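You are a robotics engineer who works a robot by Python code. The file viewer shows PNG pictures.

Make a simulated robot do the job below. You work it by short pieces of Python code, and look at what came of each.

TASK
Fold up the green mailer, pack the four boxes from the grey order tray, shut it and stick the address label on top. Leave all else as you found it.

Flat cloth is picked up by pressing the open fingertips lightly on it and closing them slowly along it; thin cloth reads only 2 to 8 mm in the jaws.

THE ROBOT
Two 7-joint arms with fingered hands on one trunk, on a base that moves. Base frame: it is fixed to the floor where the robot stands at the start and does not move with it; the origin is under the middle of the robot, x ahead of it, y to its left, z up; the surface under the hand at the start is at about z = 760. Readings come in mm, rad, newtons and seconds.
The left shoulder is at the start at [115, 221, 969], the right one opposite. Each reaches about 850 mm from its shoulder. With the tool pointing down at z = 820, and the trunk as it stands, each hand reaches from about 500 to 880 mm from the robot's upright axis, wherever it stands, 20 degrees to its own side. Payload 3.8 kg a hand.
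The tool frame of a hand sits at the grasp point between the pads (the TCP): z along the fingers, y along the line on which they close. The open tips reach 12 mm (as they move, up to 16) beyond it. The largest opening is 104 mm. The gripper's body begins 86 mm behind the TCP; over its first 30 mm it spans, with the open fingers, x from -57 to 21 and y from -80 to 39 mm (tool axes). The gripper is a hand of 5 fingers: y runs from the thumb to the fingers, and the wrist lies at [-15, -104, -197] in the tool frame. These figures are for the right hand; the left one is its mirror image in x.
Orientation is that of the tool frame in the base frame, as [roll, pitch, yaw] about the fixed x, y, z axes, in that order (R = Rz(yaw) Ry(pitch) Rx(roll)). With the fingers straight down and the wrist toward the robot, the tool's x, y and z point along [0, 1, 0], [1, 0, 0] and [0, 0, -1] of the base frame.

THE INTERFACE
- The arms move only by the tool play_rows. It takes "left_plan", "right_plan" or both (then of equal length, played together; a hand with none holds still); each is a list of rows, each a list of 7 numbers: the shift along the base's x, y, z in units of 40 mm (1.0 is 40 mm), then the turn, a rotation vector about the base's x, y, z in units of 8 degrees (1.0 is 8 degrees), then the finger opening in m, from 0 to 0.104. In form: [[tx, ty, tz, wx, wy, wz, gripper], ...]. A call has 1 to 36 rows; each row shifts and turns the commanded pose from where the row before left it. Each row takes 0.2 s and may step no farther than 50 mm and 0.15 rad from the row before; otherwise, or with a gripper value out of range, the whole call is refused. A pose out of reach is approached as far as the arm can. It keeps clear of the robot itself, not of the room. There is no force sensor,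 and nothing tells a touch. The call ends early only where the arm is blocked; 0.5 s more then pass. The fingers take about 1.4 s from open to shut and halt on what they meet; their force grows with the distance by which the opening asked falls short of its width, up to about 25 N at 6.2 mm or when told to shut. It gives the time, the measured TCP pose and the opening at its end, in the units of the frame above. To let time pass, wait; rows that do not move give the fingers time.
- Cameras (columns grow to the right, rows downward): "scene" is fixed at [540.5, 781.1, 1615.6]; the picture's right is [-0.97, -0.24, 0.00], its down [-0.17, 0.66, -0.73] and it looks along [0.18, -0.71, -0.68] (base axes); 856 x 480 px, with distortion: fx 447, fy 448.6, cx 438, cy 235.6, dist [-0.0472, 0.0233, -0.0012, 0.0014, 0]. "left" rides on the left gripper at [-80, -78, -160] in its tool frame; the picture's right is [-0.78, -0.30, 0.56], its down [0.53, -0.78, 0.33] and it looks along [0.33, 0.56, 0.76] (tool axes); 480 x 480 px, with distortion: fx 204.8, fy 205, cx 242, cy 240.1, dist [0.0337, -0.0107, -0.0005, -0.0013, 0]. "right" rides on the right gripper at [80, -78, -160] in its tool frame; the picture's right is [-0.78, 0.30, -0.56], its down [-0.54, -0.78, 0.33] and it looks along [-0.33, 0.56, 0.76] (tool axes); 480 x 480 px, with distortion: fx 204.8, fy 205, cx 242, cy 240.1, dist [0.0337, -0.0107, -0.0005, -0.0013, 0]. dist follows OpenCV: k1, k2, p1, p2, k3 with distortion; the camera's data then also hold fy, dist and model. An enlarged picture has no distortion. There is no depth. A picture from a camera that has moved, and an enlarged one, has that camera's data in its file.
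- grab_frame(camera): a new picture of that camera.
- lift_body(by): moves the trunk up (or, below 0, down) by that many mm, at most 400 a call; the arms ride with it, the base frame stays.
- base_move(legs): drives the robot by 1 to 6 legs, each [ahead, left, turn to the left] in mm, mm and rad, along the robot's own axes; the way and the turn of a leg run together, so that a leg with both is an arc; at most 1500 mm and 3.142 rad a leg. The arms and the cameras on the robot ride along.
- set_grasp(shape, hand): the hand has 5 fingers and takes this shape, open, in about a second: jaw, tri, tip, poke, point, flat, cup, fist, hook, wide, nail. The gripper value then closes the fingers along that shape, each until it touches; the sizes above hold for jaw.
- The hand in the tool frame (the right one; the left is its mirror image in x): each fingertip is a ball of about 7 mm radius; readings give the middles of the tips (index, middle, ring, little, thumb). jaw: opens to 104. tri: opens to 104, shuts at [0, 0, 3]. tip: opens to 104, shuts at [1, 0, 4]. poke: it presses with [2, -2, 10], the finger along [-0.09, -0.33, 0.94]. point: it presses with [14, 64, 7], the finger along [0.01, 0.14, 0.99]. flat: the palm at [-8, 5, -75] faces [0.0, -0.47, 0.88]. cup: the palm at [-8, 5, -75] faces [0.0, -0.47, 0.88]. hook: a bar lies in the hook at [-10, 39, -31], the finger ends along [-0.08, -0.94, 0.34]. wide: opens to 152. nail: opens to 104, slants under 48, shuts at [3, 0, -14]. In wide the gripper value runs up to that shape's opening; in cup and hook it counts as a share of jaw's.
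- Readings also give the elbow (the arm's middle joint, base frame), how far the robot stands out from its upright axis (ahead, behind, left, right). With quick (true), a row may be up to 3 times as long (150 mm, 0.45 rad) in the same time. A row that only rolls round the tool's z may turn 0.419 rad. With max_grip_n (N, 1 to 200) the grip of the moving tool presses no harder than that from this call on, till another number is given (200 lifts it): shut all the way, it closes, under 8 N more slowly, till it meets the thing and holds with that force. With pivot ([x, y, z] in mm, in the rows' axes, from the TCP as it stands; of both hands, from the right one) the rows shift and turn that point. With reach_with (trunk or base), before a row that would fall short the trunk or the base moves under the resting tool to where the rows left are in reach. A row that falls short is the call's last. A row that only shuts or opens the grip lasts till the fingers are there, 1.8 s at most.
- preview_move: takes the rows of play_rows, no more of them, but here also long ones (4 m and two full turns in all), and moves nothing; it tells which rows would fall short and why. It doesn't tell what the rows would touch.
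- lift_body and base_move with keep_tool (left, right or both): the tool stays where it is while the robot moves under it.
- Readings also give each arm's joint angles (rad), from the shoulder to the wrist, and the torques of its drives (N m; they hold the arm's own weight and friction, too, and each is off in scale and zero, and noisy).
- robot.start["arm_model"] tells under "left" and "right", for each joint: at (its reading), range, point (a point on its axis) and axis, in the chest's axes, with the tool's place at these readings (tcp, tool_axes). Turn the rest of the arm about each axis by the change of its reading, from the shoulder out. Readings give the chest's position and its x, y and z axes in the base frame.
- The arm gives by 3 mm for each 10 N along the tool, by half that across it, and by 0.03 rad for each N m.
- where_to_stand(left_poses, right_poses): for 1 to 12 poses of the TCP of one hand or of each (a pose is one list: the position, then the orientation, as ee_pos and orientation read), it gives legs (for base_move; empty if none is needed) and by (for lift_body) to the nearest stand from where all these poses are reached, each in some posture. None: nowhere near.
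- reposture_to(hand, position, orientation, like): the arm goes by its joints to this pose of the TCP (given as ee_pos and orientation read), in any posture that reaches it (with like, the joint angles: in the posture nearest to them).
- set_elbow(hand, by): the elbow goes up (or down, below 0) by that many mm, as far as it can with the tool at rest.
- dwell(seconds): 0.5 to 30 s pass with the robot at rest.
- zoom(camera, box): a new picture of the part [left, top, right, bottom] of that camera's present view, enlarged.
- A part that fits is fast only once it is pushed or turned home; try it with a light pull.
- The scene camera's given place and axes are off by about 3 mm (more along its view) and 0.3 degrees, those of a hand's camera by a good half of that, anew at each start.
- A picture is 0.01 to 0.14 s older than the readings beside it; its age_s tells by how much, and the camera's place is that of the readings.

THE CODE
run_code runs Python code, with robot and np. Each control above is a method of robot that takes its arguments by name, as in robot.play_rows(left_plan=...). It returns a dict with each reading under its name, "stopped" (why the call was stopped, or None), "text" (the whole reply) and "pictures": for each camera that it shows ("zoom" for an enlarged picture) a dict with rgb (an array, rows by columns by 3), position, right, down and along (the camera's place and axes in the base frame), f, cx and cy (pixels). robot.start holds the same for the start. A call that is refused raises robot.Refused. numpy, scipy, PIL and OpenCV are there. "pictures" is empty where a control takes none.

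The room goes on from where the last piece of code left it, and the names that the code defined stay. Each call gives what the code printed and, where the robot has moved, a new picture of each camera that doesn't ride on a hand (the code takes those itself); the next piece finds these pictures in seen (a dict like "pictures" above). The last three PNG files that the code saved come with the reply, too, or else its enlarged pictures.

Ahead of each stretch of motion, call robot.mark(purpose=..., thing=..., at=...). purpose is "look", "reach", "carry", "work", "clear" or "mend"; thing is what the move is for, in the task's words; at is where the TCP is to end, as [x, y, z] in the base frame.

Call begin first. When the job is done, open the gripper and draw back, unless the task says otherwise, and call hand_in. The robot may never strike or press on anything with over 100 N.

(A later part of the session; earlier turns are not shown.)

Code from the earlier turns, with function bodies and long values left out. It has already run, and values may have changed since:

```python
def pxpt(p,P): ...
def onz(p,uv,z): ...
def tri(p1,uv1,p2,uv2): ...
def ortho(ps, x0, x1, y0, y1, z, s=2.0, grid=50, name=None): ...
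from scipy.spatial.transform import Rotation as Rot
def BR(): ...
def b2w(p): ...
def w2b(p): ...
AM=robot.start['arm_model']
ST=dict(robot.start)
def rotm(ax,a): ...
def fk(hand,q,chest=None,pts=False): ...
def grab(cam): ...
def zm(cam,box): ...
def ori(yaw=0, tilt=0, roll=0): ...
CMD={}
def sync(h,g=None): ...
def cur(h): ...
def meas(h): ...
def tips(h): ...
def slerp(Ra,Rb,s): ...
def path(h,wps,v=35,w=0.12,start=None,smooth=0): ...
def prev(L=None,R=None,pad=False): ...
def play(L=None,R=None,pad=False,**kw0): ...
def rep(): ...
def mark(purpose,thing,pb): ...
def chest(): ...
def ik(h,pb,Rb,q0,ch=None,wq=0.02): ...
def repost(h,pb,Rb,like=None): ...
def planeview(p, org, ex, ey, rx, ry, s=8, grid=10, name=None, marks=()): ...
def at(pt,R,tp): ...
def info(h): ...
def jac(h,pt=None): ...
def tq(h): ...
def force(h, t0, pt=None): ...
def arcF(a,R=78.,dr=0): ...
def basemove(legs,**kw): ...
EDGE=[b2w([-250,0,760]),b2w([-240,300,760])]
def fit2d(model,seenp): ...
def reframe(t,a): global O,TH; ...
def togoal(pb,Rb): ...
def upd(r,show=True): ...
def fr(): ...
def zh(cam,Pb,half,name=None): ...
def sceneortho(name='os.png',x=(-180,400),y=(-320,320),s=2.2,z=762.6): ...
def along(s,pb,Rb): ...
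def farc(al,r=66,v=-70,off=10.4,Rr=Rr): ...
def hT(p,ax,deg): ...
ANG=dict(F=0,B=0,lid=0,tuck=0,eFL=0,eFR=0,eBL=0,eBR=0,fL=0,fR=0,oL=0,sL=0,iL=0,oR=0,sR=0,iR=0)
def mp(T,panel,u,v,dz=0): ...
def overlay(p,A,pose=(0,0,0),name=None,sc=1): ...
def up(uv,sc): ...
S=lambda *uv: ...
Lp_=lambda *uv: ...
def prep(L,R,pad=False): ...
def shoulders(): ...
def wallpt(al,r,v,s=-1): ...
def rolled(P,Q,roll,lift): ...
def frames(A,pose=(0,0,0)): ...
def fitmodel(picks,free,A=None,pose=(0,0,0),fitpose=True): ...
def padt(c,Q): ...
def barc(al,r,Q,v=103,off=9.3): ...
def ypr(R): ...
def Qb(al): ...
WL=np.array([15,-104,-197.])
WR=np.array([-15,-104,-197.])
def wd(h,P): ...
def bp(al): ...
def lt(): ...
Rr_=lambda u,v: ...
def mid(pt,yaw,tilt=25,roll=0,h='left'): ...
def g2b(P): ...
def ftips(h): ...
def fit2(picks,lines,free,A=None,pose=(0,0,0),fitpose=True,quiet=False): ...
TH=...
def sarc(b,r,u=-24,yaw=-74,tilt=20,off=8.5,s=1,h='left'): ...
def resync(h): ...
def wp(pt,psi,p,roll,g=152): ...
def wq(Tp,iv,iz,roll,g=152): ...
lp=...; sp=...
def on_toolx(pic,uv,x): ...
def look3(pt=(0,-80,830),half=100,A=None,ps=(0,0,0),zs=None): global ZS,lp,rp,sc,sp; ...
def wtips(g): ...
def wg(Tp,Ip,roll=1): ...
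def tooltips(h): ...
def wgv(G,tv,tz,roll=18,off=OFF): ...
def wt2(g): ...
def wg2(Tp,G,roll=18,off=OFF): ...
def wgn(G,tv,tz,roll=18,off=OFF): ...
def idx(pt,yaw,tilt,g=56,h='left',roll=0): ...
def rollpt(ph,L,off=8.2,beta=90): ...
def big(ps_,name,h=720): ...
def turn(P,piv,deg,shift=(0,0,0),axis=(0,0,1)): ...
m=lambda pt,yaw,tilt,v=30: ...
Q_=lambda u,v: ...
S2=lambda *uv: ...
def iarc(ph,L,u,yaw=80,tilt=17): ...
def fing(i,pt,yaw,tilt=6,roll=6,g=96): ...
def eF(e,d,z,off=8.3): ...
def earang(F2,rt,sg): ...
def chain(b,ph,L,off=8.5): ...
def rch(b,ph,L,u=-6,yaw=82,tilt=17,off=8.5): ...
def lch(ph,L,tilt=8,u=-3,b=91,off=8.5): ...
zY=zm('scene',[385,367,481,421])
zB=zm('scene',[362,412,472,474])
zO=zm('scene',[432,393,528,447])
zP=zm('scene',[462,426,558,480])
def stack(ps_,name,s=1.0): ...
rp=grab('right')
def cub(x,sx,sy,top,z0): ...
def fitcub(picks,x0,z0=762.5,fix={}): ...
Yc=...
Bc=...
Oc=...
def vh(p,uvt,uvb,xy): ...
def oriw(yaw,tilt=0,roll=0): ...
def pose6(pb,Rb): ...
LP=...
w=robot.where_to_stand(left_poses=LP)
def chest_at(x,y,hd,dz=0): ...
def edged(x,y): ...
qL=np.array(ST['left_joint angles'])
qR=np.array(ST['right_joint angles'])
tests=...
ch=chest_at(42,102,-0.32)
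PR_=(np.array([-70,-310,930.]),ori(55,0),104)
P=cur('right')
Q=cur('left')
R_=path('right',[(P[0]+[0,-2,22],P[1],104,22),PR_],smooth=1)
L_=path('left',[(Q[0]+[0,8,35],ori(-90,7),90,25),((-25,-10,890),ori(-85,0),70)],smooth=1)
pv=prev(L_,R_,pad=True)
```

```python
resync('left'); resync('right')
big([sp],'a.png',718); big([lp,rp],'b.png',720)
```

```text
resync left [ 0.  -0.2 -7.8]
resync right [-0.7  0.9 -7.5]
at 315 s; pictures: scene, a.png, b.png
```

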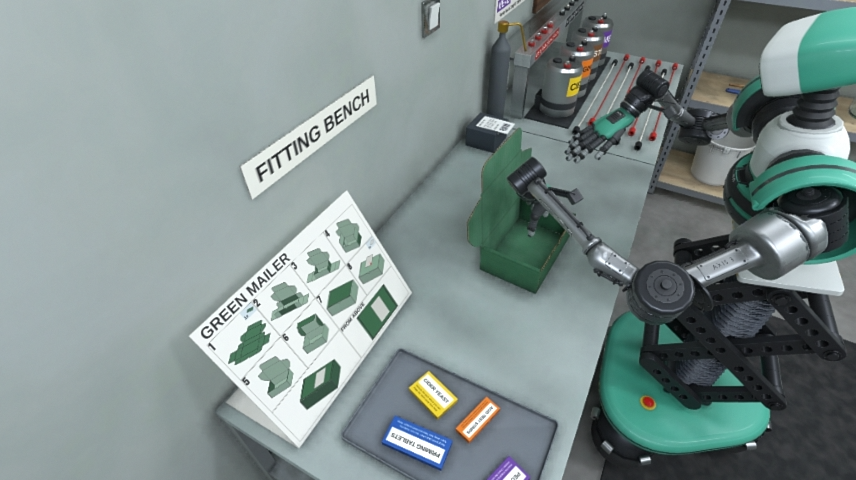

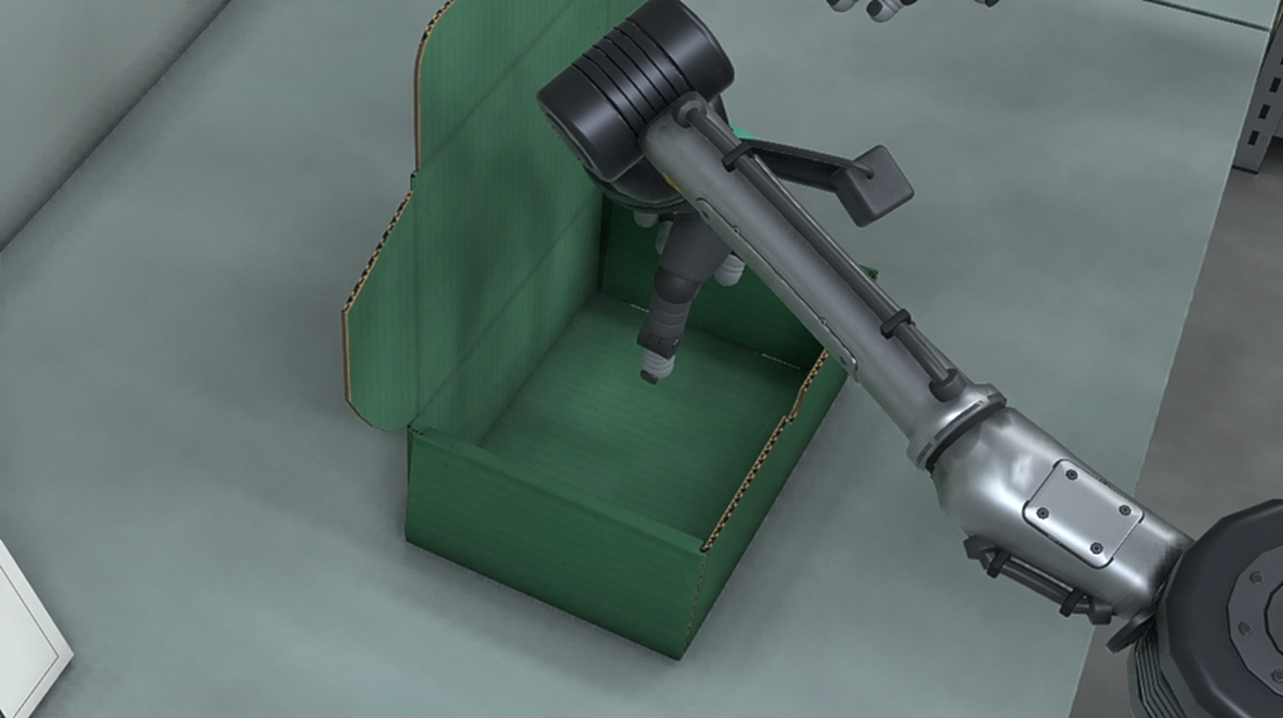

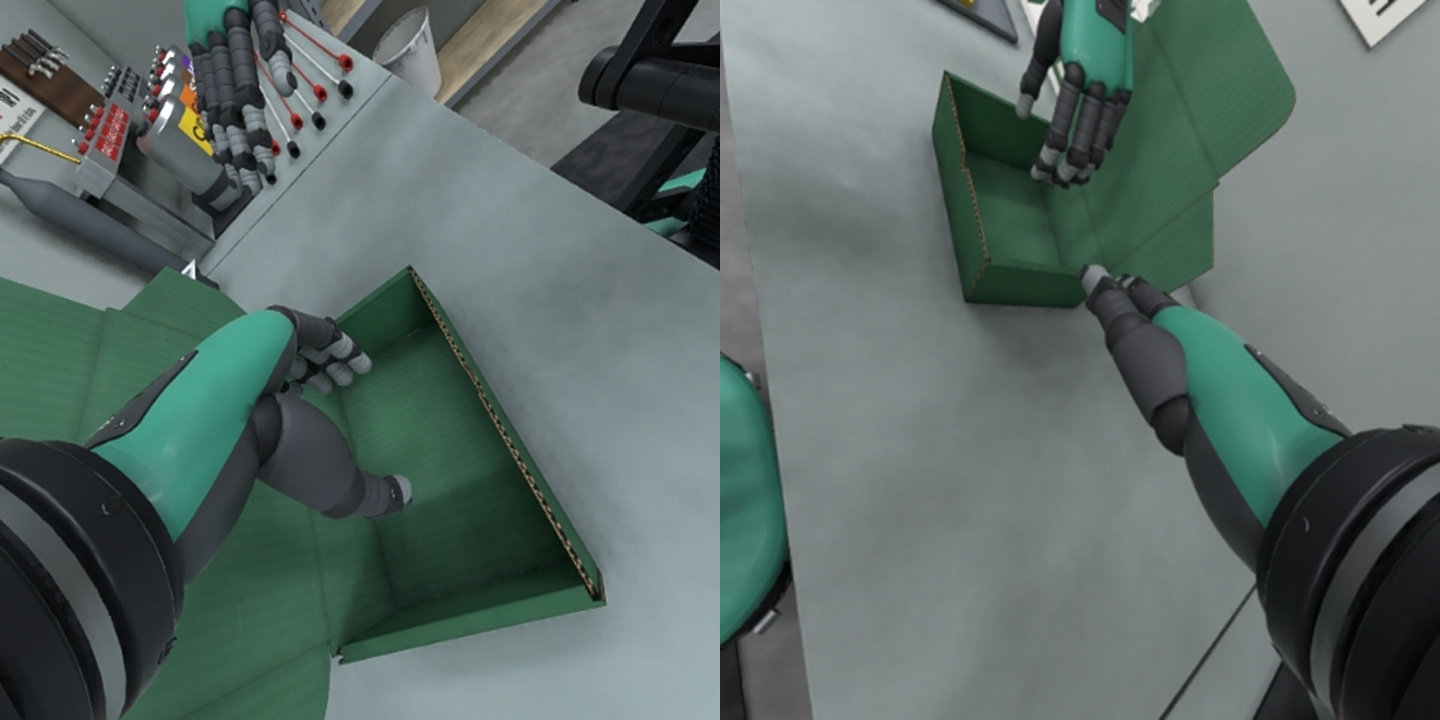

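```python
pk=[(sp,S(680,661),'oL',-78,120.5),(sp,S(405,541),'oL',78,120.5),(sp,S(702,556),'oL',-78,199.4),(sp,S(878,270),'oR',-78,-199.4),(sp,S(343,312),'fL',273,178),(sp,S(412,176),'lid',304,110),
    (lp,S(410,265),'oR',-78,-199.4),(lp,S(605,604),'oL',-78,199.4),(lp,S(341,664),'oL',78,199.4),(lp,S(166,267),'fR',273,-178),(lp,S(105,308),'lid',304,-110),
    (rp,Rr_(945,70),'oL',-78,199.4),(rp,Rr_(1213,266),'fR',273,-178),(rp,Rr_(1219,185),'lid',304,-110),(rp,Rr_(965,302),'oR',-78,-120.5)]
A,ps=fit2(pk,[],['B','lid','fL','fR'],pose=(-15,-15,0))
```

```text
pose [ -7.4 -18.7   3.5] {'B': 85.2, 'lid': -0.2, 'fL': 0.7, 'fR': 1.4} res [0.3 1.  1.8 1.9 1.3 1.5 1.7 1.5 0.9 1.1 2.2 1.8 0.6 0.6 1.1] []
at 315 s; pictures: none, as the robot has not moved
```

```python
reframe(ps[:2],np.radians(ps[2])); ANG.update(B=85.2)
tx,ty,th=42,102,-0.31
b0=np.array(ST['robot x, y, heading']); hm=(b0[2]+th)/2; d=np.array([tx,ty])-b0[:2]
leg=[float(d[0]*np.cos(hm)+d[1]*np.sin(hm)),float(-d[0]*np.sin(hm)+d[1]*np.cos(hm)),float(th-b0[2])]
Rz=rotm([0,0,1],th-b0[2]); pe=Rz@(CMD['left'][0]-[b0[0],b0[1],0])+[tx,ty,0]
print(leg,pe.round(0),w2b(pe).round(0),w2b([tx,ty,0]).round(0))
mark('reach','the four boxes in the grey order tray',w2b(pe))
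r=basemove([leg],keep_tool='right')
print(round(edged(*ST['robot x, y, heading'][:2])),shoulders())
```

```text
frame [522.9 -90.2   0. ] -17.33 edge [array([-234., -192.,  760.]), array([-256.,  107.,  760.])]
[23.906469384238562, 259.6958427113928, -0.155] [597.  85. 882.] [ 18. 190. 882.] [-516.   40.    0.]
None [ -41.1   -145.2     -0.155] [ 49.2   109.4    -0.308]
t 321.3
  left [ 24.7 193.  881.1] err [ 2.2 -6.8 -1.1] [-0.2  0.2 -0.3] w 71.1 q [ 1.27  0.75 -0.94  1.58  1.73 -1.48 -0.98] elbow [-230.  453. 1010.]
  right [ -74.6 -281.3  920.5] err [0. 0. 0.] [0. 0. 0.] w 0.3 q [ 0.19  0.9   0.44  2.05  1.5  -1.66 -0.6 ] elbow [-424. -410.  929.]
259 [array([-439.,  315., 1090.]), array([-445., -126., 1110.])]
at 321 s; pictures: scene
```

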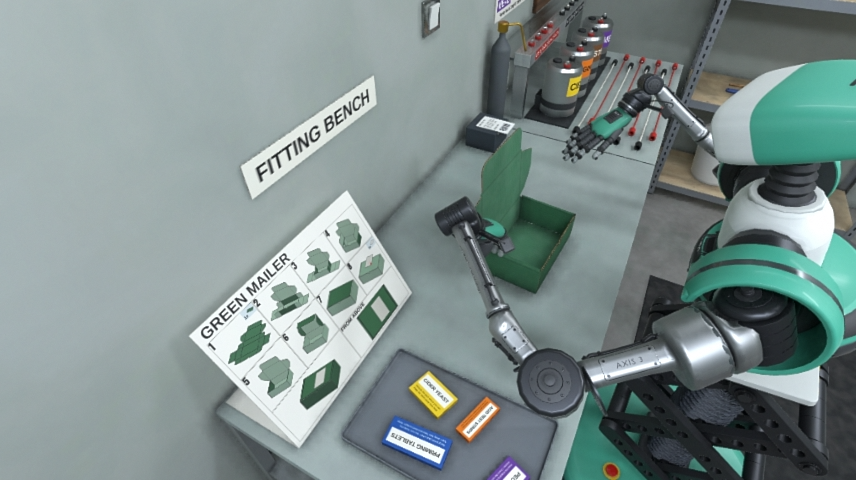

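```python
print(ST['chest position'],ST['chest axes'])
lp0=grab('left')
sync('left',0.070)
def gp(c,hd,z,g,dx=2.5):
    Q=oriw(hd); return (w2b([c[0],c[1],z])-Q@np.array([dx,0,0]),Q,g)
hB=np.degrees(Bc[2])-90
P1=gp(Bc[:2],hB,830,68)
Q=cur('left')
L_=path('left',[(P1[0]+[-5,-60,50],P1[1],68,45),P1+(30,)],smooth=2)
mark('reach','blue box',gp(Bc[:2],hB,775,68)[0])
pv=prev(L_)
if 'fall short' not in pv['text']:
    r=play(L_); lp=grab('left')
    zb=zh('left',w2b([650,440,770]),75); 
    big([lp,zb],'b.png',800); print(pxpt(lp,[[500,510,775]]))
```

```text
[97.1, 117.6, 1115.7] [[0.9294, -0.3057, -0.207], [0.3081, 0.9511, -0.0213], [0.2034, -0.044, 0.9781]]
preview 11 rows: every row is in reach
left fingertips at the last pose, as now bent (base frame): [[646.0, 426.0, 828.0], [663.0, 424.0, 828.0], [680.0, 421.0, 831.0], [693.0, 418.0, 845.0], [664.0, 510.0, 829.0]]
t 324.1
  left [-36.3 574.8 832.6] err [-1.5  1.1  2.6] [-0.3  0.2  0.2] w 68.9 q [ 0.98  1.35 -0.76  1.15  2.04 -1.59 -1.67] elbow [-360.  549. 1057.]
  right [ -75.7 -281.8  921.8] err [-1.1 -0.5  1.3] [-0.3  0.1 -0.1] w 0.3 q [ 0.19  0.89  0.45  2.05  1.5  -1.66 -0.6 ] elbow [-426. -407.  931.]
[[451.35333018 217.12074938]]
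at 324 s; pictures: scene, b.png
```

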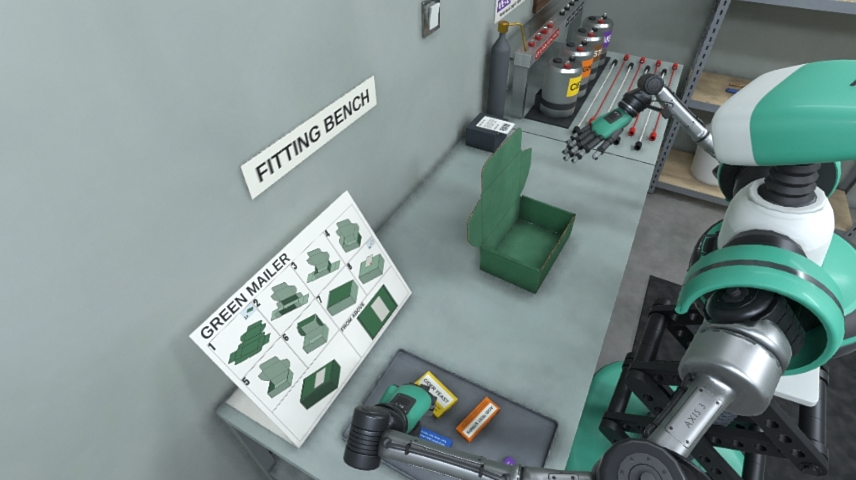

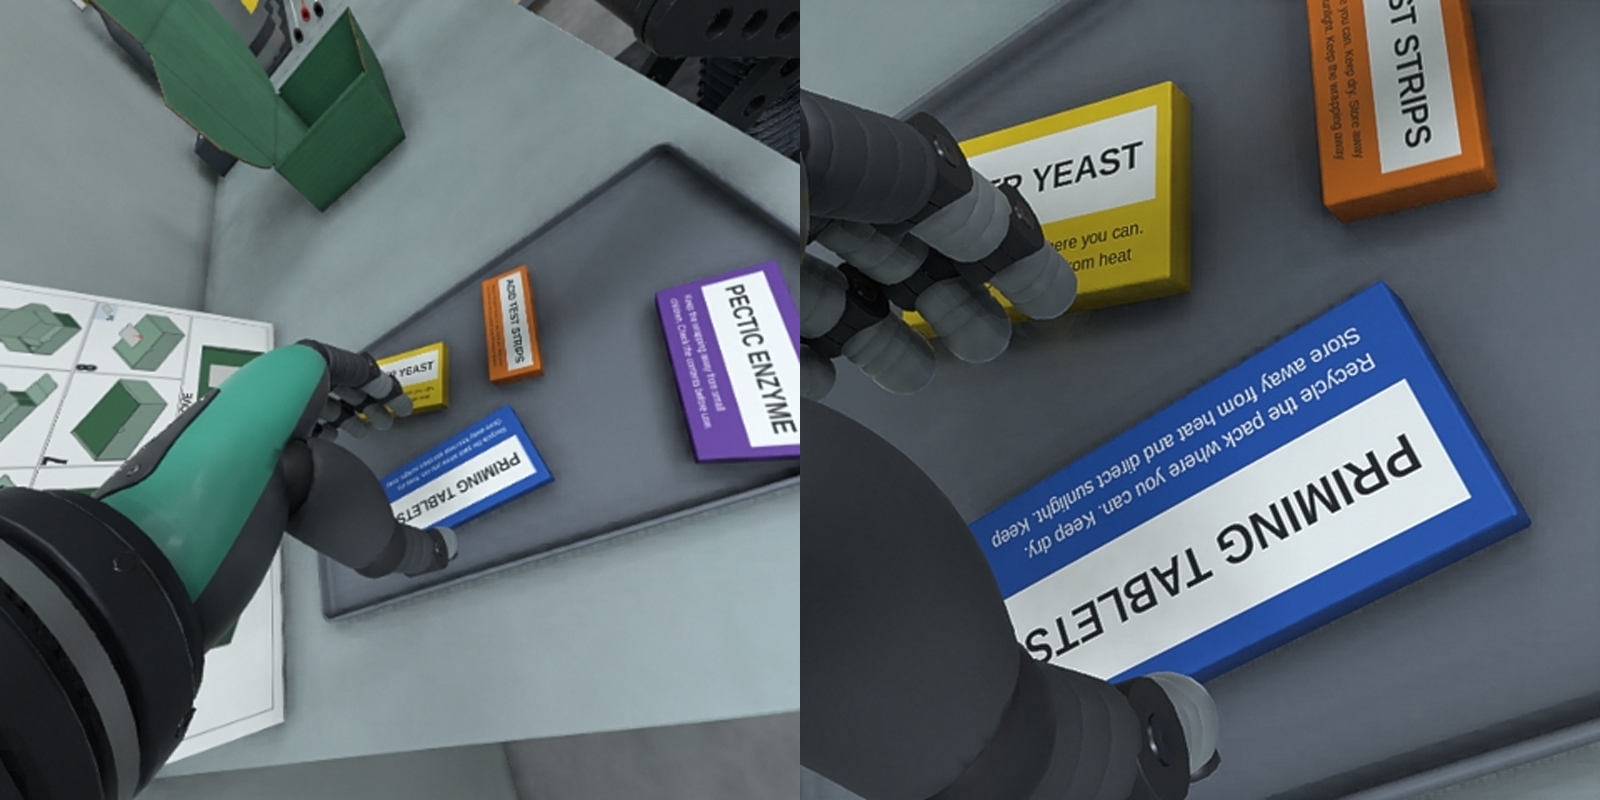

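```python
k2=800/480
Z=lambda u,v:(((u-800)+.5)/k2-.5,(v+.5)/k2-.5); Lq=lambda u,v:((u+.5)/k2-.5,(v+.5)/k2-.5)
for nm,a,b in [('B--',(zB,(697,214)),Z(1384,281)),('B-+',(zB,(614,435)),Z(1520,516)),('B-+b',(zB,(611,453)),Z(1531,524)),('YB',(zY,(643,280)),Z(1171,80)),('YC',(zY,(467,445)),Z(1171,278)),('YCb',(zY,(467,466)),Z(1191,292)),
   ('O+-',(zO,(215,312)),Z(1322,203)),('O++',(zO,(332,426)),Z(1483,168)),('O+-b',(zO,(214,331)),Z(1340,223)),('O++b',(zO,(330,446)),Z(1497,188))]:
    p,e=tri(*a,zb,b); print(nm,p.round(1),round(e,1))
zp=zm('left',[360,140,480,300]); big([zp],'b.png',900); print(zp['rgb'].shape)
print(ST['left_fingertips'])
```

```text
B-- [600.7 447.7 775.3] 0.2
B-+ [608.8 500.8 771.6] 1.1
B-+b [609.9 498.  750.8] 0.6
YB [609.2 366.6 776.3] 0.1
YC [638.1 413.4 776.7] 0.1
YCb [638.1 413.4 766.3] 0.1
O+- [599.4 428.3 783.4] 1.0
O++ [570.4 442.  775.5] 1.0
O+-b [599.8 425.6 767.2] 1.0
O++b [570.3 441.9 764.4] 0.7
(480, 480, 3)
[[-5.4, 40.8, 4.0], [10.7, 40.2, 4.3], [27.9, 42.3, 1.0], [41.4, 43.6, -13.3], [0.2, -42.1, 2.8]]
at 324 s; pictures: b.png
```

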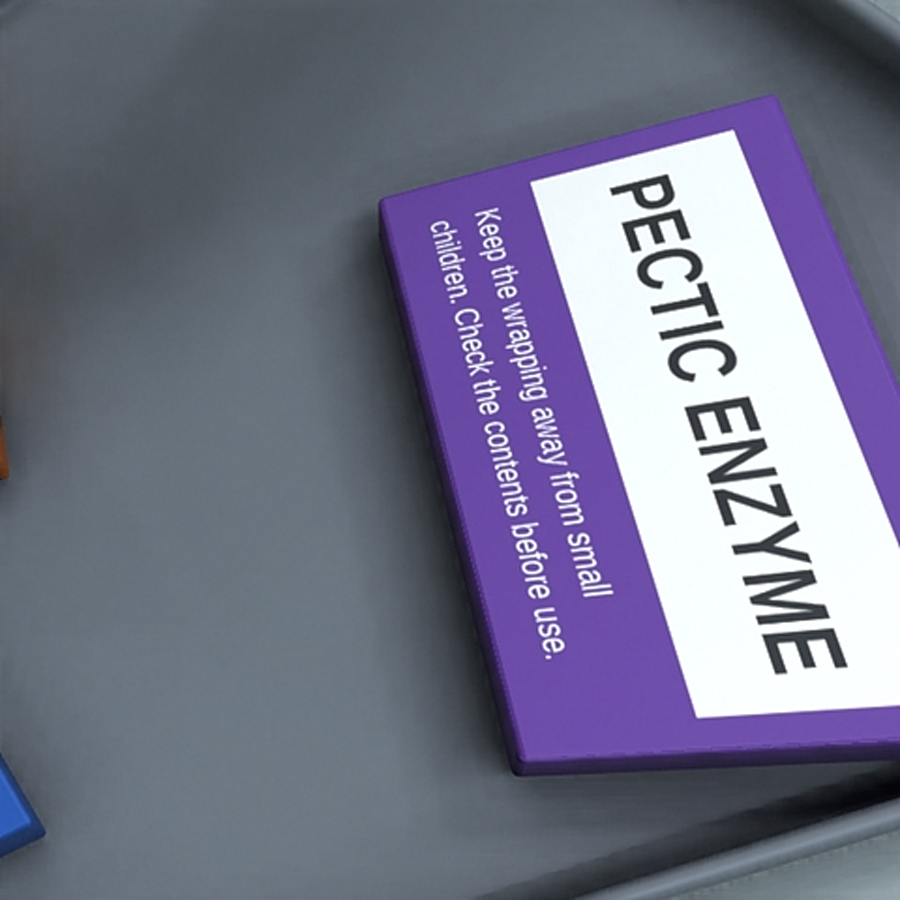

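```python
k3=1.875; Pq=lambda u,v:((u+.5)/k3-.5,(v+.5)/k3-.5)
print(tri(zP,(419,263),zp,Pq(381,200)),tri(zP,(605,451),zp,Pq(776,95)))
print([onz(zp,Pq(*uv),777).round(1) for uv in [(381,200),(776,95),(519,765)]],[onz(zP,uv,777).round(1) for uv in [(419,263),(605,451),(221,478)]])
Pc=fitcub([(zP,(419,263),(-1,-1,1)),(zP,(605,451),(-1,1,1)),(zp,Pq(381,200),(-1,-1,1)),(zp,Pq(776,95),(-1,1,1)),(zp,Pq(519,765),(1,-1,1))],[500,500,1.0,80,50,12],z0=765.5,fix={5:11.5})
Bc=fitcub([(zB,(262,27),(1,-1,1)),(zB,(697,214),(-1,-1,1)),(zB,(614,435),(-1,1,1)),(zB,(161,229),(1,1,1)),(zb,Z(1384,281),(-1,-1,1)),(zb,Z(1520,516),(-1,1,1))],Bc,z0=765.5,fix={5:12})
Yc=fitcub([(zY,(391,35),(1,-1,1)),(zY,(643,280),(-1,-1,1)),(zY,(467,445),(-1,1,1)),(zY,(217,182),(1,1,1)),(zb,Z(1171,80),(-1,-1,1)),(zb,Z(1171,278),(-1,1,1))],Yc,z0=765.5)
Oc=fitcub([(zO,(484,32),(-1,-1,1)),(zO,(602,134),(-1,1,1)),(zO,(332,426),(1,1,1)),(zO,(215,312),(1,-1,1)),(zb,Z(1322,203),(1,-1,1)),(zb,Z(1483,168),(1,1,1))],Oc,z0=765.5,fix={5:11.5})
im=ortho([lp,zp,zb],400,820,270,620,775,2.4,grid=20,name='z1.png')
```

```text
(array([494.31158972, 448.9491795 , 772.94009042]), np.float64(0.6922288097392715)) (array([452.69657818, 475.96585483, 772.89125887]), np.float64(0.454583509530909))
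[array([496.2, 450.6, 777. ]), array([455.3, 477.2, 777. ]), array([550.4, 533. , 777. ])] [array([494.5, 450.9, 777. ]), array([453.1, 477.7, 777. ]), array([527.4, 501.9, 777. ])]
c [502.2 505.4] ang 56.4 LWH [99.4 49.2 11.5] res [0.9 1.1 0.9 1.  0.2]
c [663.4 466.7] ang -8.6 LWH [119.3  54.4  12. ] res [0.2 0.1 0.8 0.1 0.3 0.5]
c [659.3 367.5] ang -32.2 LWH [84.3 54.6 10.8] res [0.1 0.1 0.2 0.2 0.2 0.1]
c [562.2 395.4] ang 59.2 LWH [89.7 34.3 11.5] res [0.2 0.2 0.5 0.7 0.8 0.5]
at 324 s; pictures: z1.png
```

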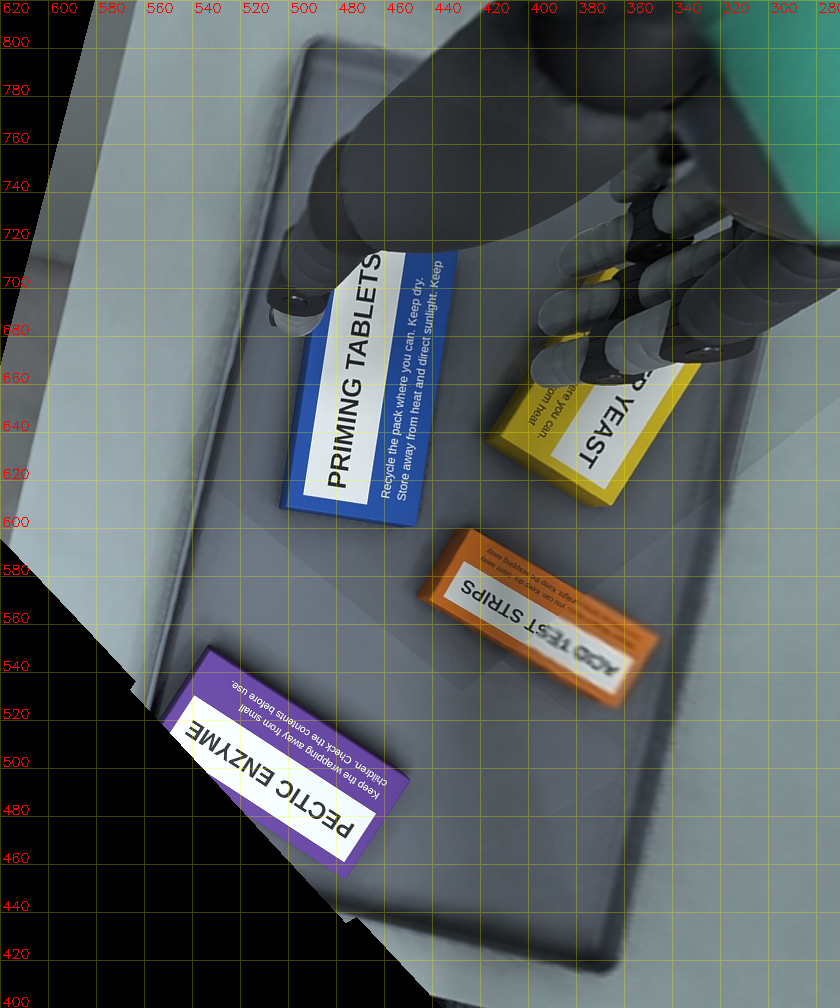

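```python
print((tips('left')-ftips('left')).mean(0).round(1))
sync('left',0.068)
hB=np.degrees(Bc[2])-90
G=gp(Bc[:2],hB,776.0,66); G=(G[0]+G[1]@np.array([0,0.5,0]),G[1],66)
mark('reach','blue box',G[0])
r=play(path('left',[(G[0]+[0,0,14],G[1],66,22),G+(7,)]))
print((tips('left')-ftips('left')).mean(0).round(1), np.array([b2w(t) for t in tips('left')]).round(1), ST['left_joint torques'])
zb=zh('left',G[0],60); big([zb],'b.png',800)
```

```text
[0.9 2.5 0.7]
t 325.4
  left [-34.8 572.2 775.9] err [-0.7 -0.4 -0.1] [-0.1 -0.  -0.3] w 65.5 q [ 0.9   1.27 -0.77  1.07  2.01 -1.52 -1.76] elbow [-354.  540. 1038.]
  right [ -75.9 -282.   921.8] err [-1.2 -0.7  1.3] [-0.3  0.1 -0.1] w 0.3 q [ 0.19  0.89  0.45  2.05  1.5  -1.66 -0.6 ] elbow [-426. -407.  931.]
[0.  1.9 0.6] [[647.7 427.2 771.8]
 [664.6 425.6 772.2]
 [680.4 421.4 775.7]
 [695.1 418.2 788.1]
 [666.1 505.6 772.4]] [8.45, 9.5, 5.79, 1.49, 0.5, -0.21, 0.0]
at 325 s; pictures: scene, b.png
```

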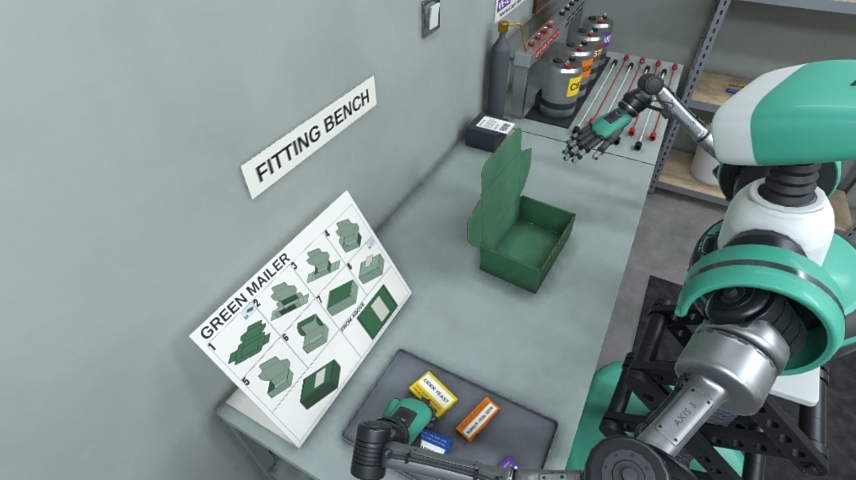

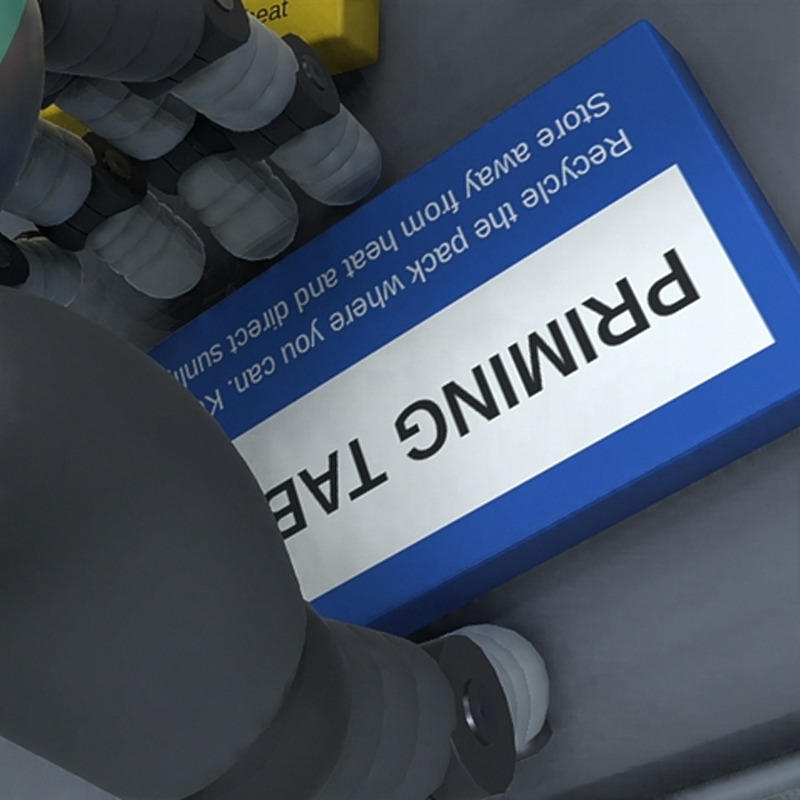

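```python
Q=cur('left'); G=(Q[0]+[0,0,-1.5],Q[1],0)
r=play([(G[0],G[1],62),G],max_grip_n=10)
print(ST['left_fingertips'])
if 40<ST['left_width']<60:
    mark('carry','blue box',(5,-40,776))
    r=play(path('left',[(G[0]+[0,0,10],G[1],0,10),(G[0]+[0,-8,50],G[1],0,25)]))
    print(ST['left_fingertips'])
zb=zh('left',meas('left')[0],75); big([zb],'b.png',800)
```

```text
t 326.3
  left [-34.8 571.8 776.1] err [-0.7 -0.8  1.6] [-0.1 -0.1 -0.3] w 52.4 q [ 0.9   1.27 -0.76  1.07  2.01 -1.52 -1.76] elbow [-354.  540. 1038.]
  right [ -77.4 -283.1  922.5] err [-2.8 -1.8  2. ] [-0.3  0.1 -0.1] w 0.3 q [ 0.19  0.89  0.45  2.05  1.5  -1.66 -0.6 ] elbow [-426. -407.  931.]
[[-5.8, 34.8, 4.4], [11.2, 35.2, 4.4], [27.9, 33.5, 0.0], [43.1, 31.7, -12.2], [-0.1, -30.8, 2.9]]
t 327.5
  left [-33.  562.6 823.1] err [ 1.1 -2.  -1.4] [ 0.3 -0.1 -0.3] w 50.4 q [ 0.93  1.34 -0.73  1.19  2.02 -1.56 -1.66] elbow [-364.  546. 1053.]
  right [ -76.1 -282.1  921. ] err [-1.4 -0.8  0.5] [-0.3  0.1 -0.1] w 0.3 q [ 0.19  0.9   0.45  2.05  1.5  -1.66 -0.6 ] elbow [-426. -407.  931.]
[[-5.9, 33.9, 3.7], [11.0, 34.1, 3.7], [27.9, 33.5, 1.0], [43.3, 29.3, -11.3], [-0.7, -31.7, 2.9]]
at 328 s; pictures: scene, b.png
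```

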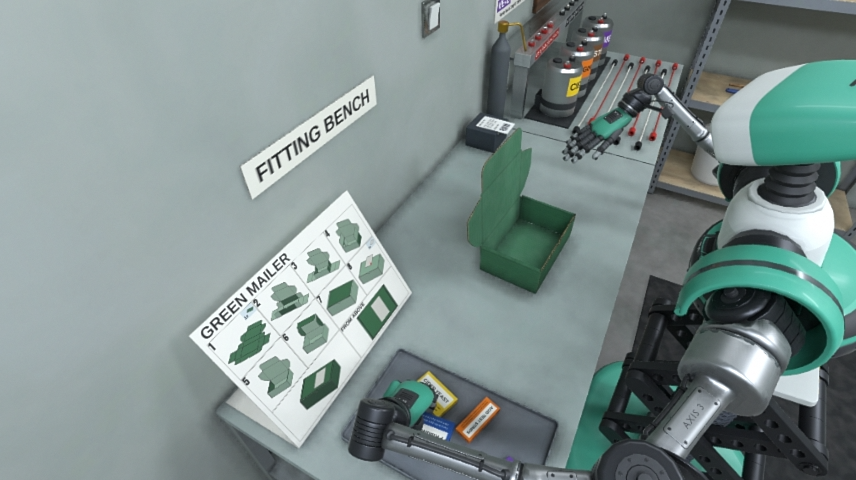

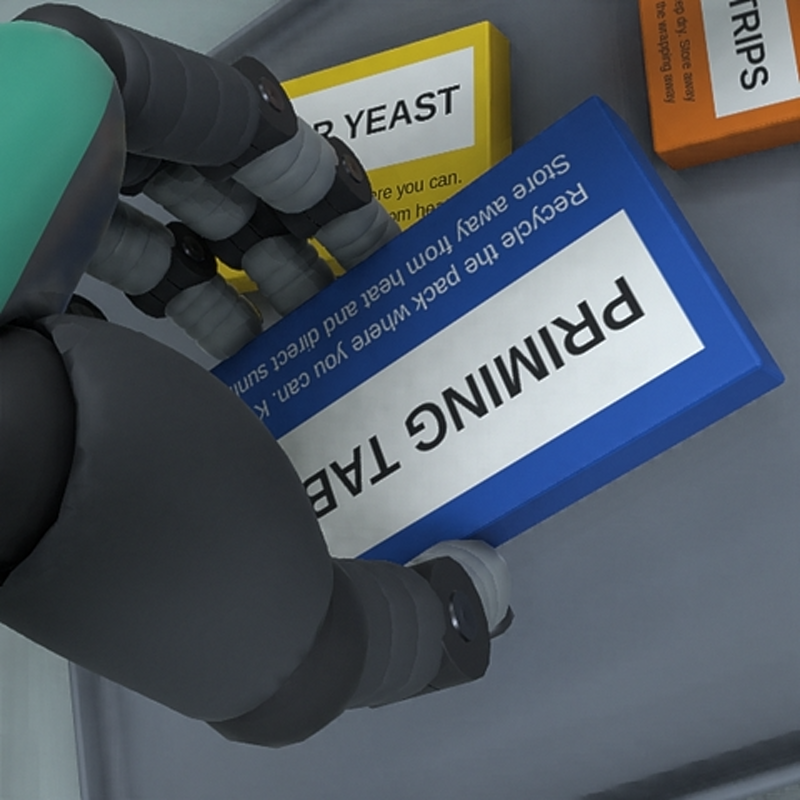

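```python
Qp=ori(-90)
L_=path('left',[((-25,400,885),slerp(cur('left')[1],Qp,0.4),0,48),((-3,20,888),Qp,0,48),((0,-38,868),Qp,0,35),((0,-39,820),Qp,0,28),((0,-39,783),Qp,0,20)],smooth=1)
mark('carry','blue box',(0,-39,774))
pv=prev(L_)
if 'fall short' not in pv['text']:
    r=play(L_); print((tips('left')-ftips('left')).mean(0).round(1))
    look3((0,0,830),130)
```

```text
preview 18 rows: every row is in reach
left fingertips at the last pose, as now bent (base frame): [[494.0, -161.0, 778.0], [510.0, -166.0, 778.0], [526.0, -171.0, 782.0], [542.0, -172.0, 795.0], [519.0, -99.0, 780.0]]
t 332.3
  left [-7.000e-01 -4.090e+01  7.848e+02] err [-0.7 -1.9  1.8] [ 0.3 -0.5 -0. ] w 49.8 q [ 1.22  0.25 -1.19  1.42  1.32 -1.14 -0.58] elbow [-186.  311.  963.]
  right [ -76.1 -282.2  920.9] err [-1.5 -0.9  0.4] [-0.3  0.1 -0.1] w 0.3 q [ 0.18  0.89  0.45  2.05  1.5  -1.66 -0.6 ] elbow [-426. -407.  931.]
[-0.1  1.2  2.2]
at 332 s; pictures: scene, ov.png, ov2.png
```

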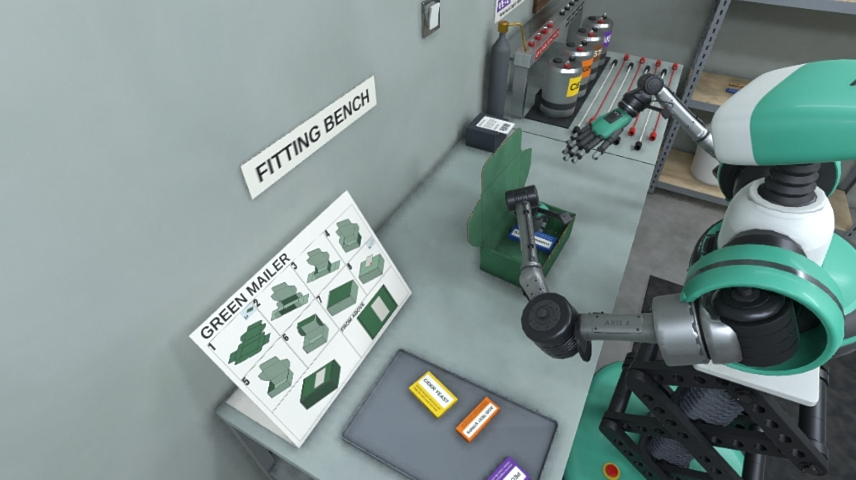

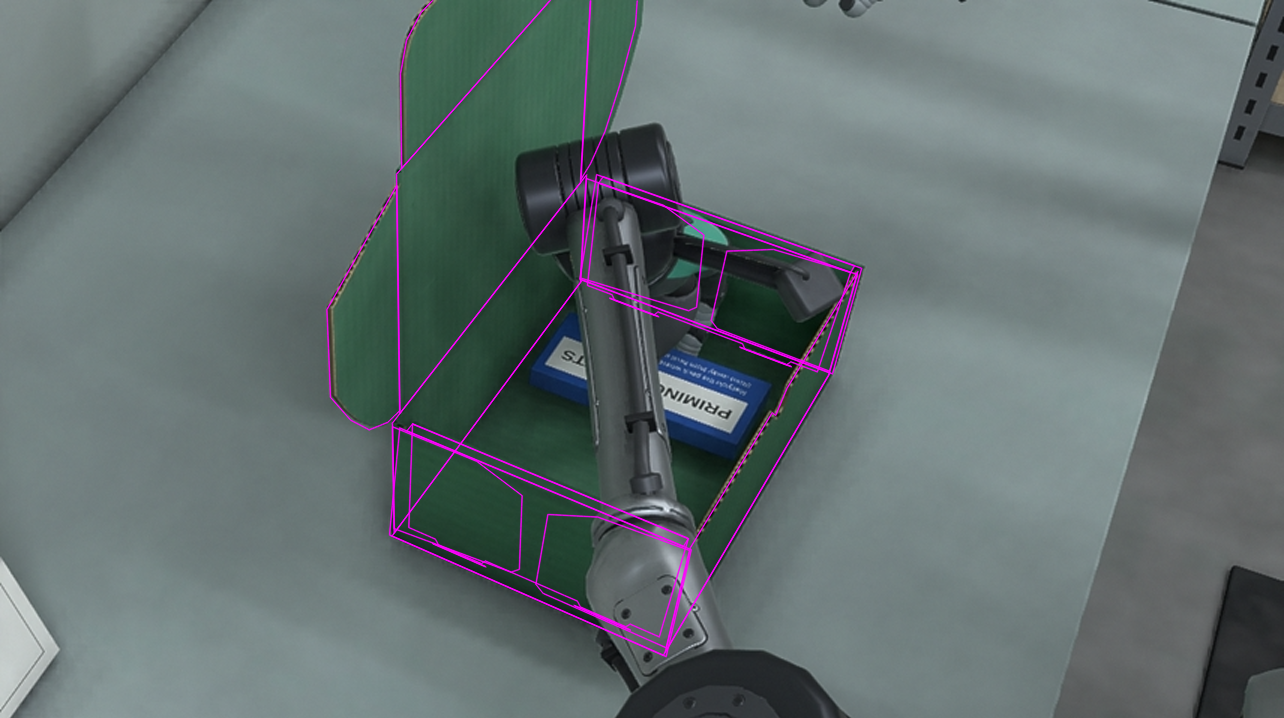

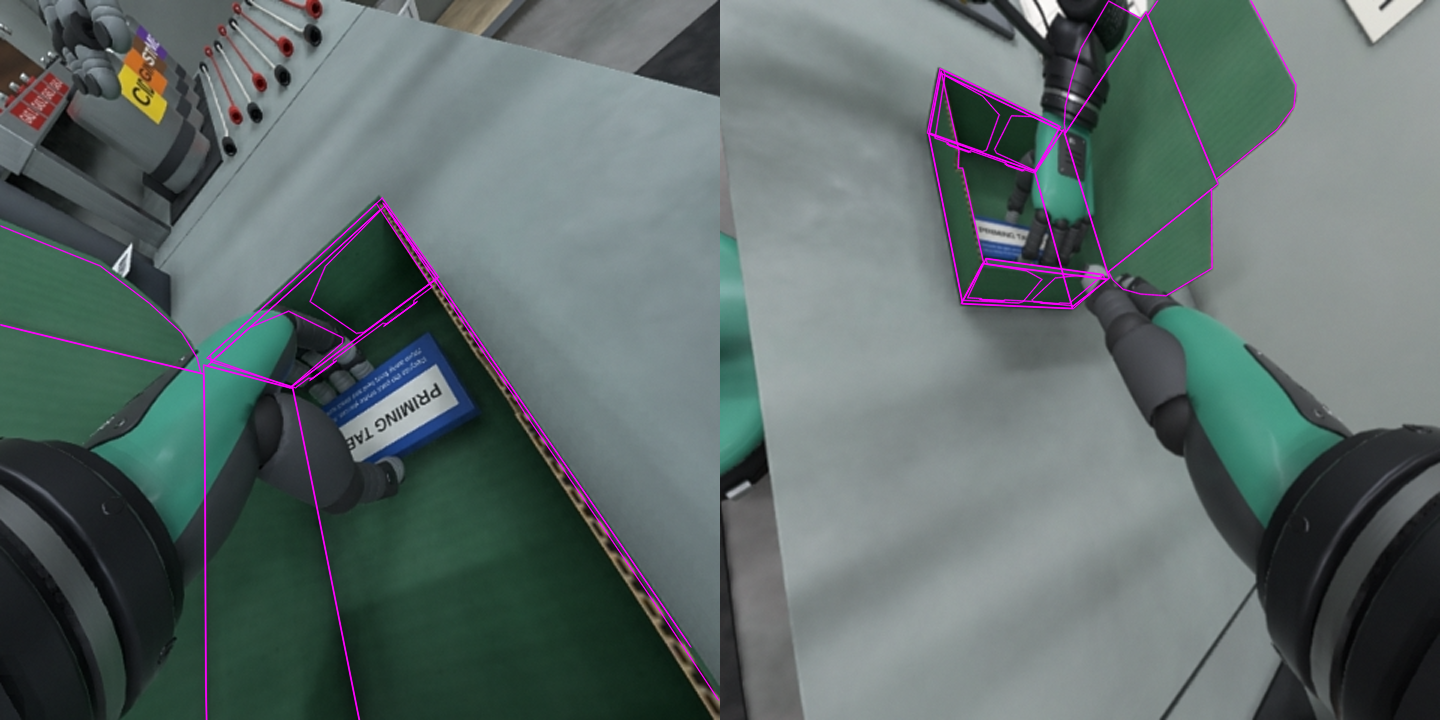

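```python
Q=cur('left'); D=Q[0]+[0,0,-10]
mark('carry','blue box',D)
r=play(path('left',[(D,Q[1],0,6)])+[(D,Q[1],63)])
print(ST['left_fingertips'])
hP=np.degrees(Pc[2])-90
P1=gp(Pc[:2],hP,828,66)
L_=path('left',[(D+[0,0,14],Q[1],63,14),((0,-36,870),Q[1],66,40),((-8,20,892),Q[1],66,45),(P1[0]+[10,-90,55],slerp(Q[1],P1[1],0.9),66,48),P1+(40,)],smooth=1)
mark('reach','purple box',gp(Pc[:2],hP,775,66)[0])
pv=prev(L_)
if 'fall short' not in pv['text'] and ST['left_width']>58:
    r=play(L_); lp=grab('left'); zp2=zh('left',w2b([502,505,775]),75); big([lp,zp2],'b.png',800)
```

```text
t 334.2
  left [ 4.000e-01 -4.100e+01  7.756e+02] err [ 0.4 -2.   2.6] [-0.  -0.5 -0. ] w 66.9 q [ 1.22  0.26 -1.22  1.41  1.33 -1.12 -0.59] elbow [-190.  314.  962.]
  right [ -76.4 -282.   921. ] err [-1.8 -0.8  0.5] [-0.3  0.1 -0.1] w 0.3 q [ 0.19  0.9   0.45  2.05  1.5  -1.66 -0.6 ] elbow [-424. -407.  927.]
[[-6.1, 41.2, 4.0], [10.6, 41.6, 4.2], [27.4, 39.0, 0.5], [42.6, 40.8, -12.0], [0.0, -39.7, 3.5]]
preview 20 rows: every row is in reach
left fingertips at the last pose, as now bent (base frame): [[531.0, 473.0, 823.0], [541.0, 486.0, 823.0], [547.0, 501.0, 827.0], [557.0, 512.0, 840.0], [467.0, 523.0, 825.0]]
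t 339.1
  left [-196.8  559.1  827.9] err [ 1.1 -0.9 -0.1] [ 0.5  0.2 -0.2] w 65.7 q [ 1.22  2.31 -1.54  2.17  2.17 -0.5  -0.82] elbow [-589.  508. 1194.]
  right [ -76.2 -282.   921. ] err [-1.6 -0.7  0.5] [-0.3  0.1 -0.1] w 0.3 q [ 0.19  0.9   0.45  2.05  1.5  -1.66 -0.6 ] elbow [-426. -409.  931.]
at 339 s; pictures: scene, b.png
```

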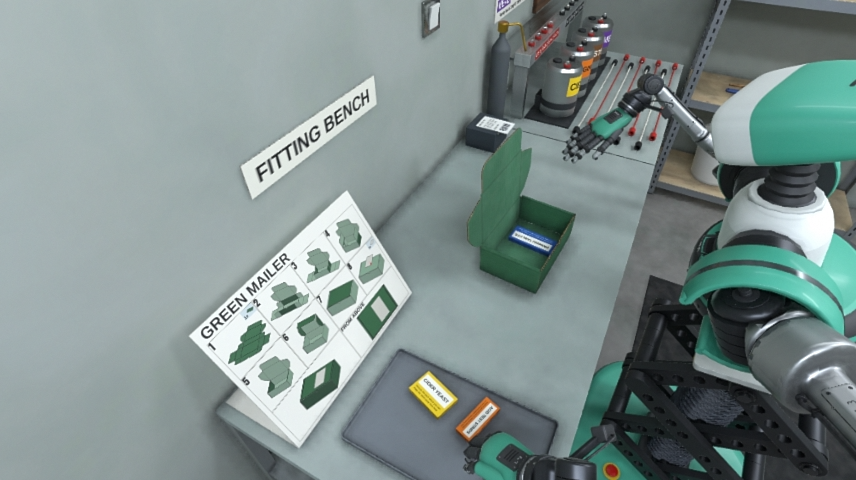

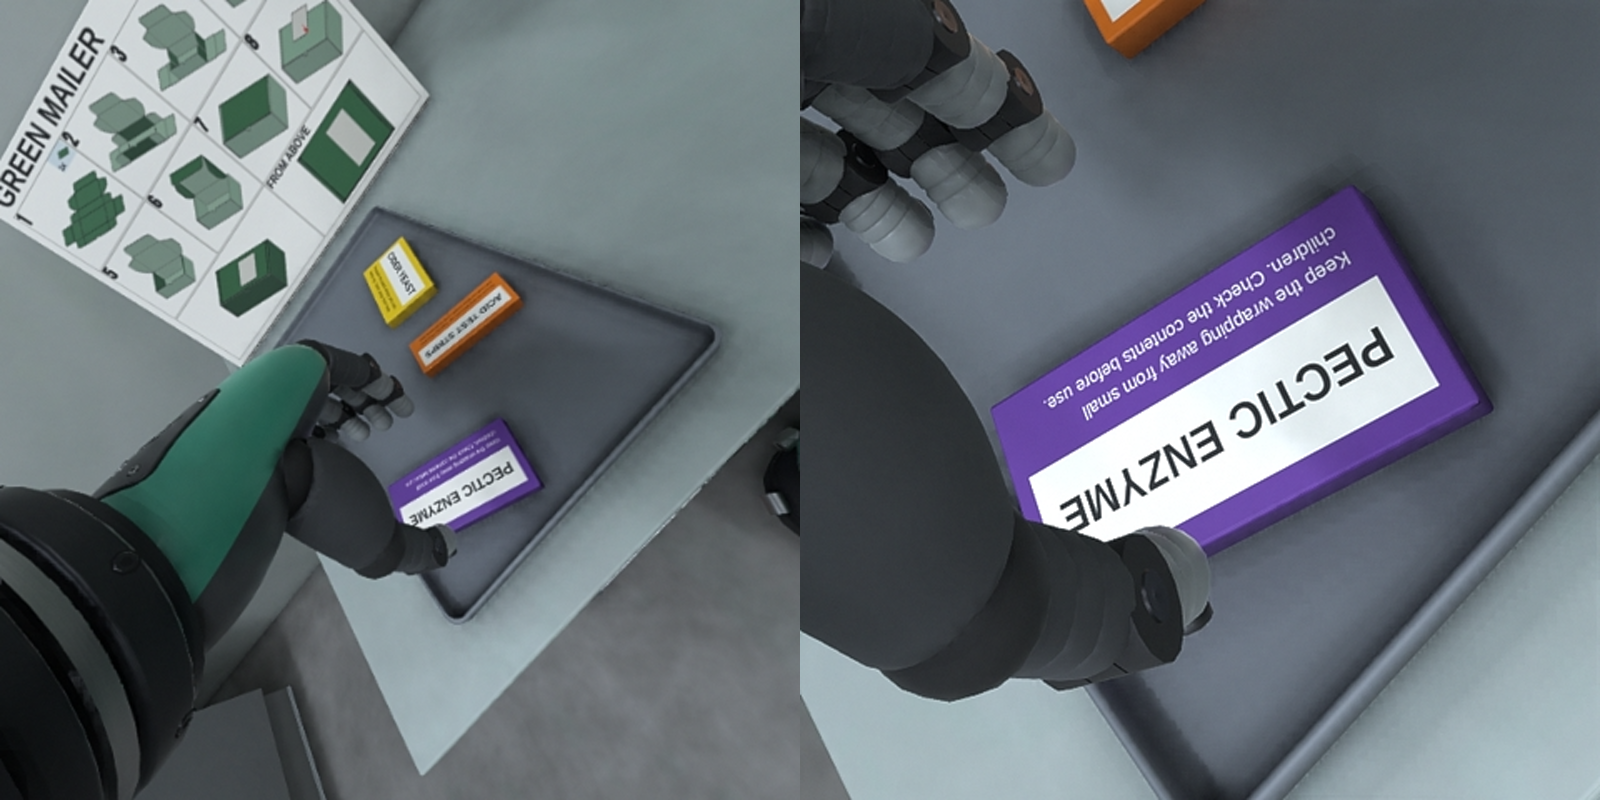

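```python
for a,b in [(Pq(381,200),Z(1352,184)),(Pq(776,95),Z(1481,402)),(Pq(519,765),Z(990,408))]:
    p,e=tri(zp,a,zp2,b); print(p.round(1),round(e,1))
print(tri(zP,(419,263),zp2,Z(1352,184)),tri(zP,(605,451),zp2,Z(1481,402)))
print(vh(zp2,Z(1481,402),Z(1494,410),(454,477)))
Pc=fitcub([(zP,(419,263),(-1,-1,1)),(zP,(605,451),(-1,1,1)),(zp,Pq(381,200),(-1,-1,1)),(zp,Pq(776,95),(-1,1,1)),(zp,Pq(519,765),(1,-1,1)),(zp2,Z(1352,184),(-1,-1,1)),(zp2,Z(1481,402),(-1,1,1)),(zp2,Z(990,408),(1,-1,1))],Pc,z0=765)
print((tips('left')-ftips('left')).mean(0).round(1))
```

```text
[495.4 449.8 775.4] 0.0
[453.9 476.6 774.9] 0.3
[550.  533.  775.2] 0.5
(array([494.62485876, 450.33329382, 776.6318398 ]), np.float64(0.8849944913225947)) (array([453.29152461, 477.00917395, 775.98078339]), np.float64(0.8104569200745042))
[774.5 764.6]
c [501.8 505. ] ang 56.7 LWH [99.8 49.5 10.1] res [0.8 0.7 0.3 0.5 0.3 0.5 0.2 0.2]
[1.  1.9 0.1]
at 339 s; pictures: scene
```

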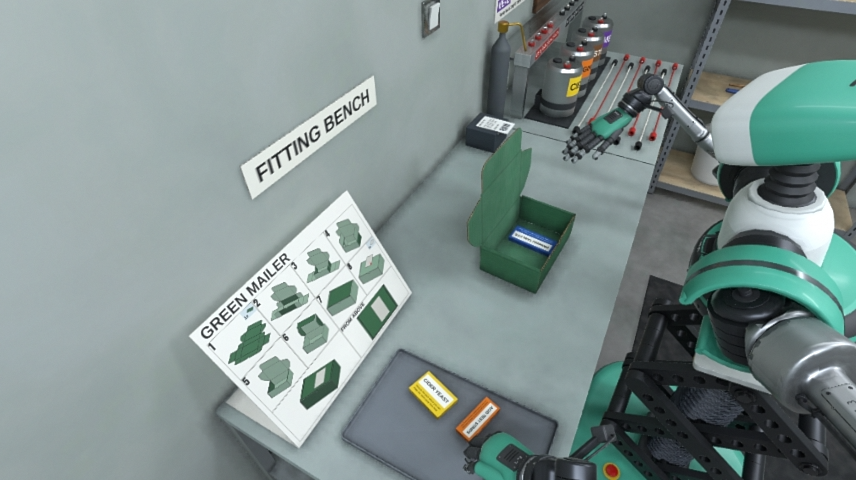

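```python
def pick(c,hd,z,g,wlo,whi,thing,dx=2.5):
    sync('left',CMD['left'][2])
    G=gp(c,hd,z,g,dx); G=(G[0]+G[1]@np.array([0,-0.5,0]),G[1],g)
    mark('reach',thing,G[0])
    r=play(path('left',[(G[0]+[0,0,14],G[1],g,22),G+(7,)])+[(G[0],G[1],0)],max_grip_n=10)
    print(ST['left_fingertips']); return G,(wlo<ST['left_width']<whi and not r['stopped'])
hP=np.degrees(Pc[2])-90
G,ok=pick(Pc[:2],hP,774.7,62,43,54,'purple box'); zg=meas('left')[0][2]
if ok:
    mark('carry','purple box',(2,37,774))
    r=play(path('left',[(G[0]+[0,0,10],G[1],0,10),(G[0]+[3,-8,50],G[1],0,25)]))
    print(ST['left_fingertips'])
zb=zh('left',meas('left')[0],75); big([zb],'b.png',800)
```

```text
t 340.9
  left [-198.7  558.2  775.4] err [-0.1 -1.4  0.7] [-0.1 -0.2  0.1] w 50.8 q [ 1.24  2.21 -1.7   2.11  2.17 -0.38 -0.89] elbow [-572.  521. 1172.]
  right [ -76.4 -282.5  920.8] err [-1.7 -1.2  0.3] [-0.3  0.1 -0.1] w 0.3 q [ 0.19  0.9   0.45  2.05  1.5  -1.66 -0.6 ] elbow [-426. -409.  931.]
[[-6.1, 31.8, 4.0], [10.3, 29.8, 3.8], [26.4, 31.7, 0.9], [42.1, 33.5, -12.1], [0.6, -33.8, 2.8]]
t 342.0
  left [-195.6  549.6  825.6] err [ 0.  -2.   0.9] [-0.1  0.1  0.1] w 43.0 q [ 1.22  2.31 -1.55  2.2   2.15 -0.47 -0.79] elbow [-585.  509. 1191.]
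  right [ -76.1 -282.2  920.9] err [-1.5 -0.9  0.4] [-0.3  0.1 -0.1] w 0.3 q [ 0.19  0.9   0.45  2.05  1.5  -1.66 -0.6 ] elbow [-426. -409.  931.]
[[-6.2, 27.5, 3.9], [10.9, 27.6, 4.5], [28.2, 25.1, 0.2], [42.2, 24.2, -11.9], [-0.3, -33.0, 3.0]]
at 342 s; pictures: scene, b.png
```

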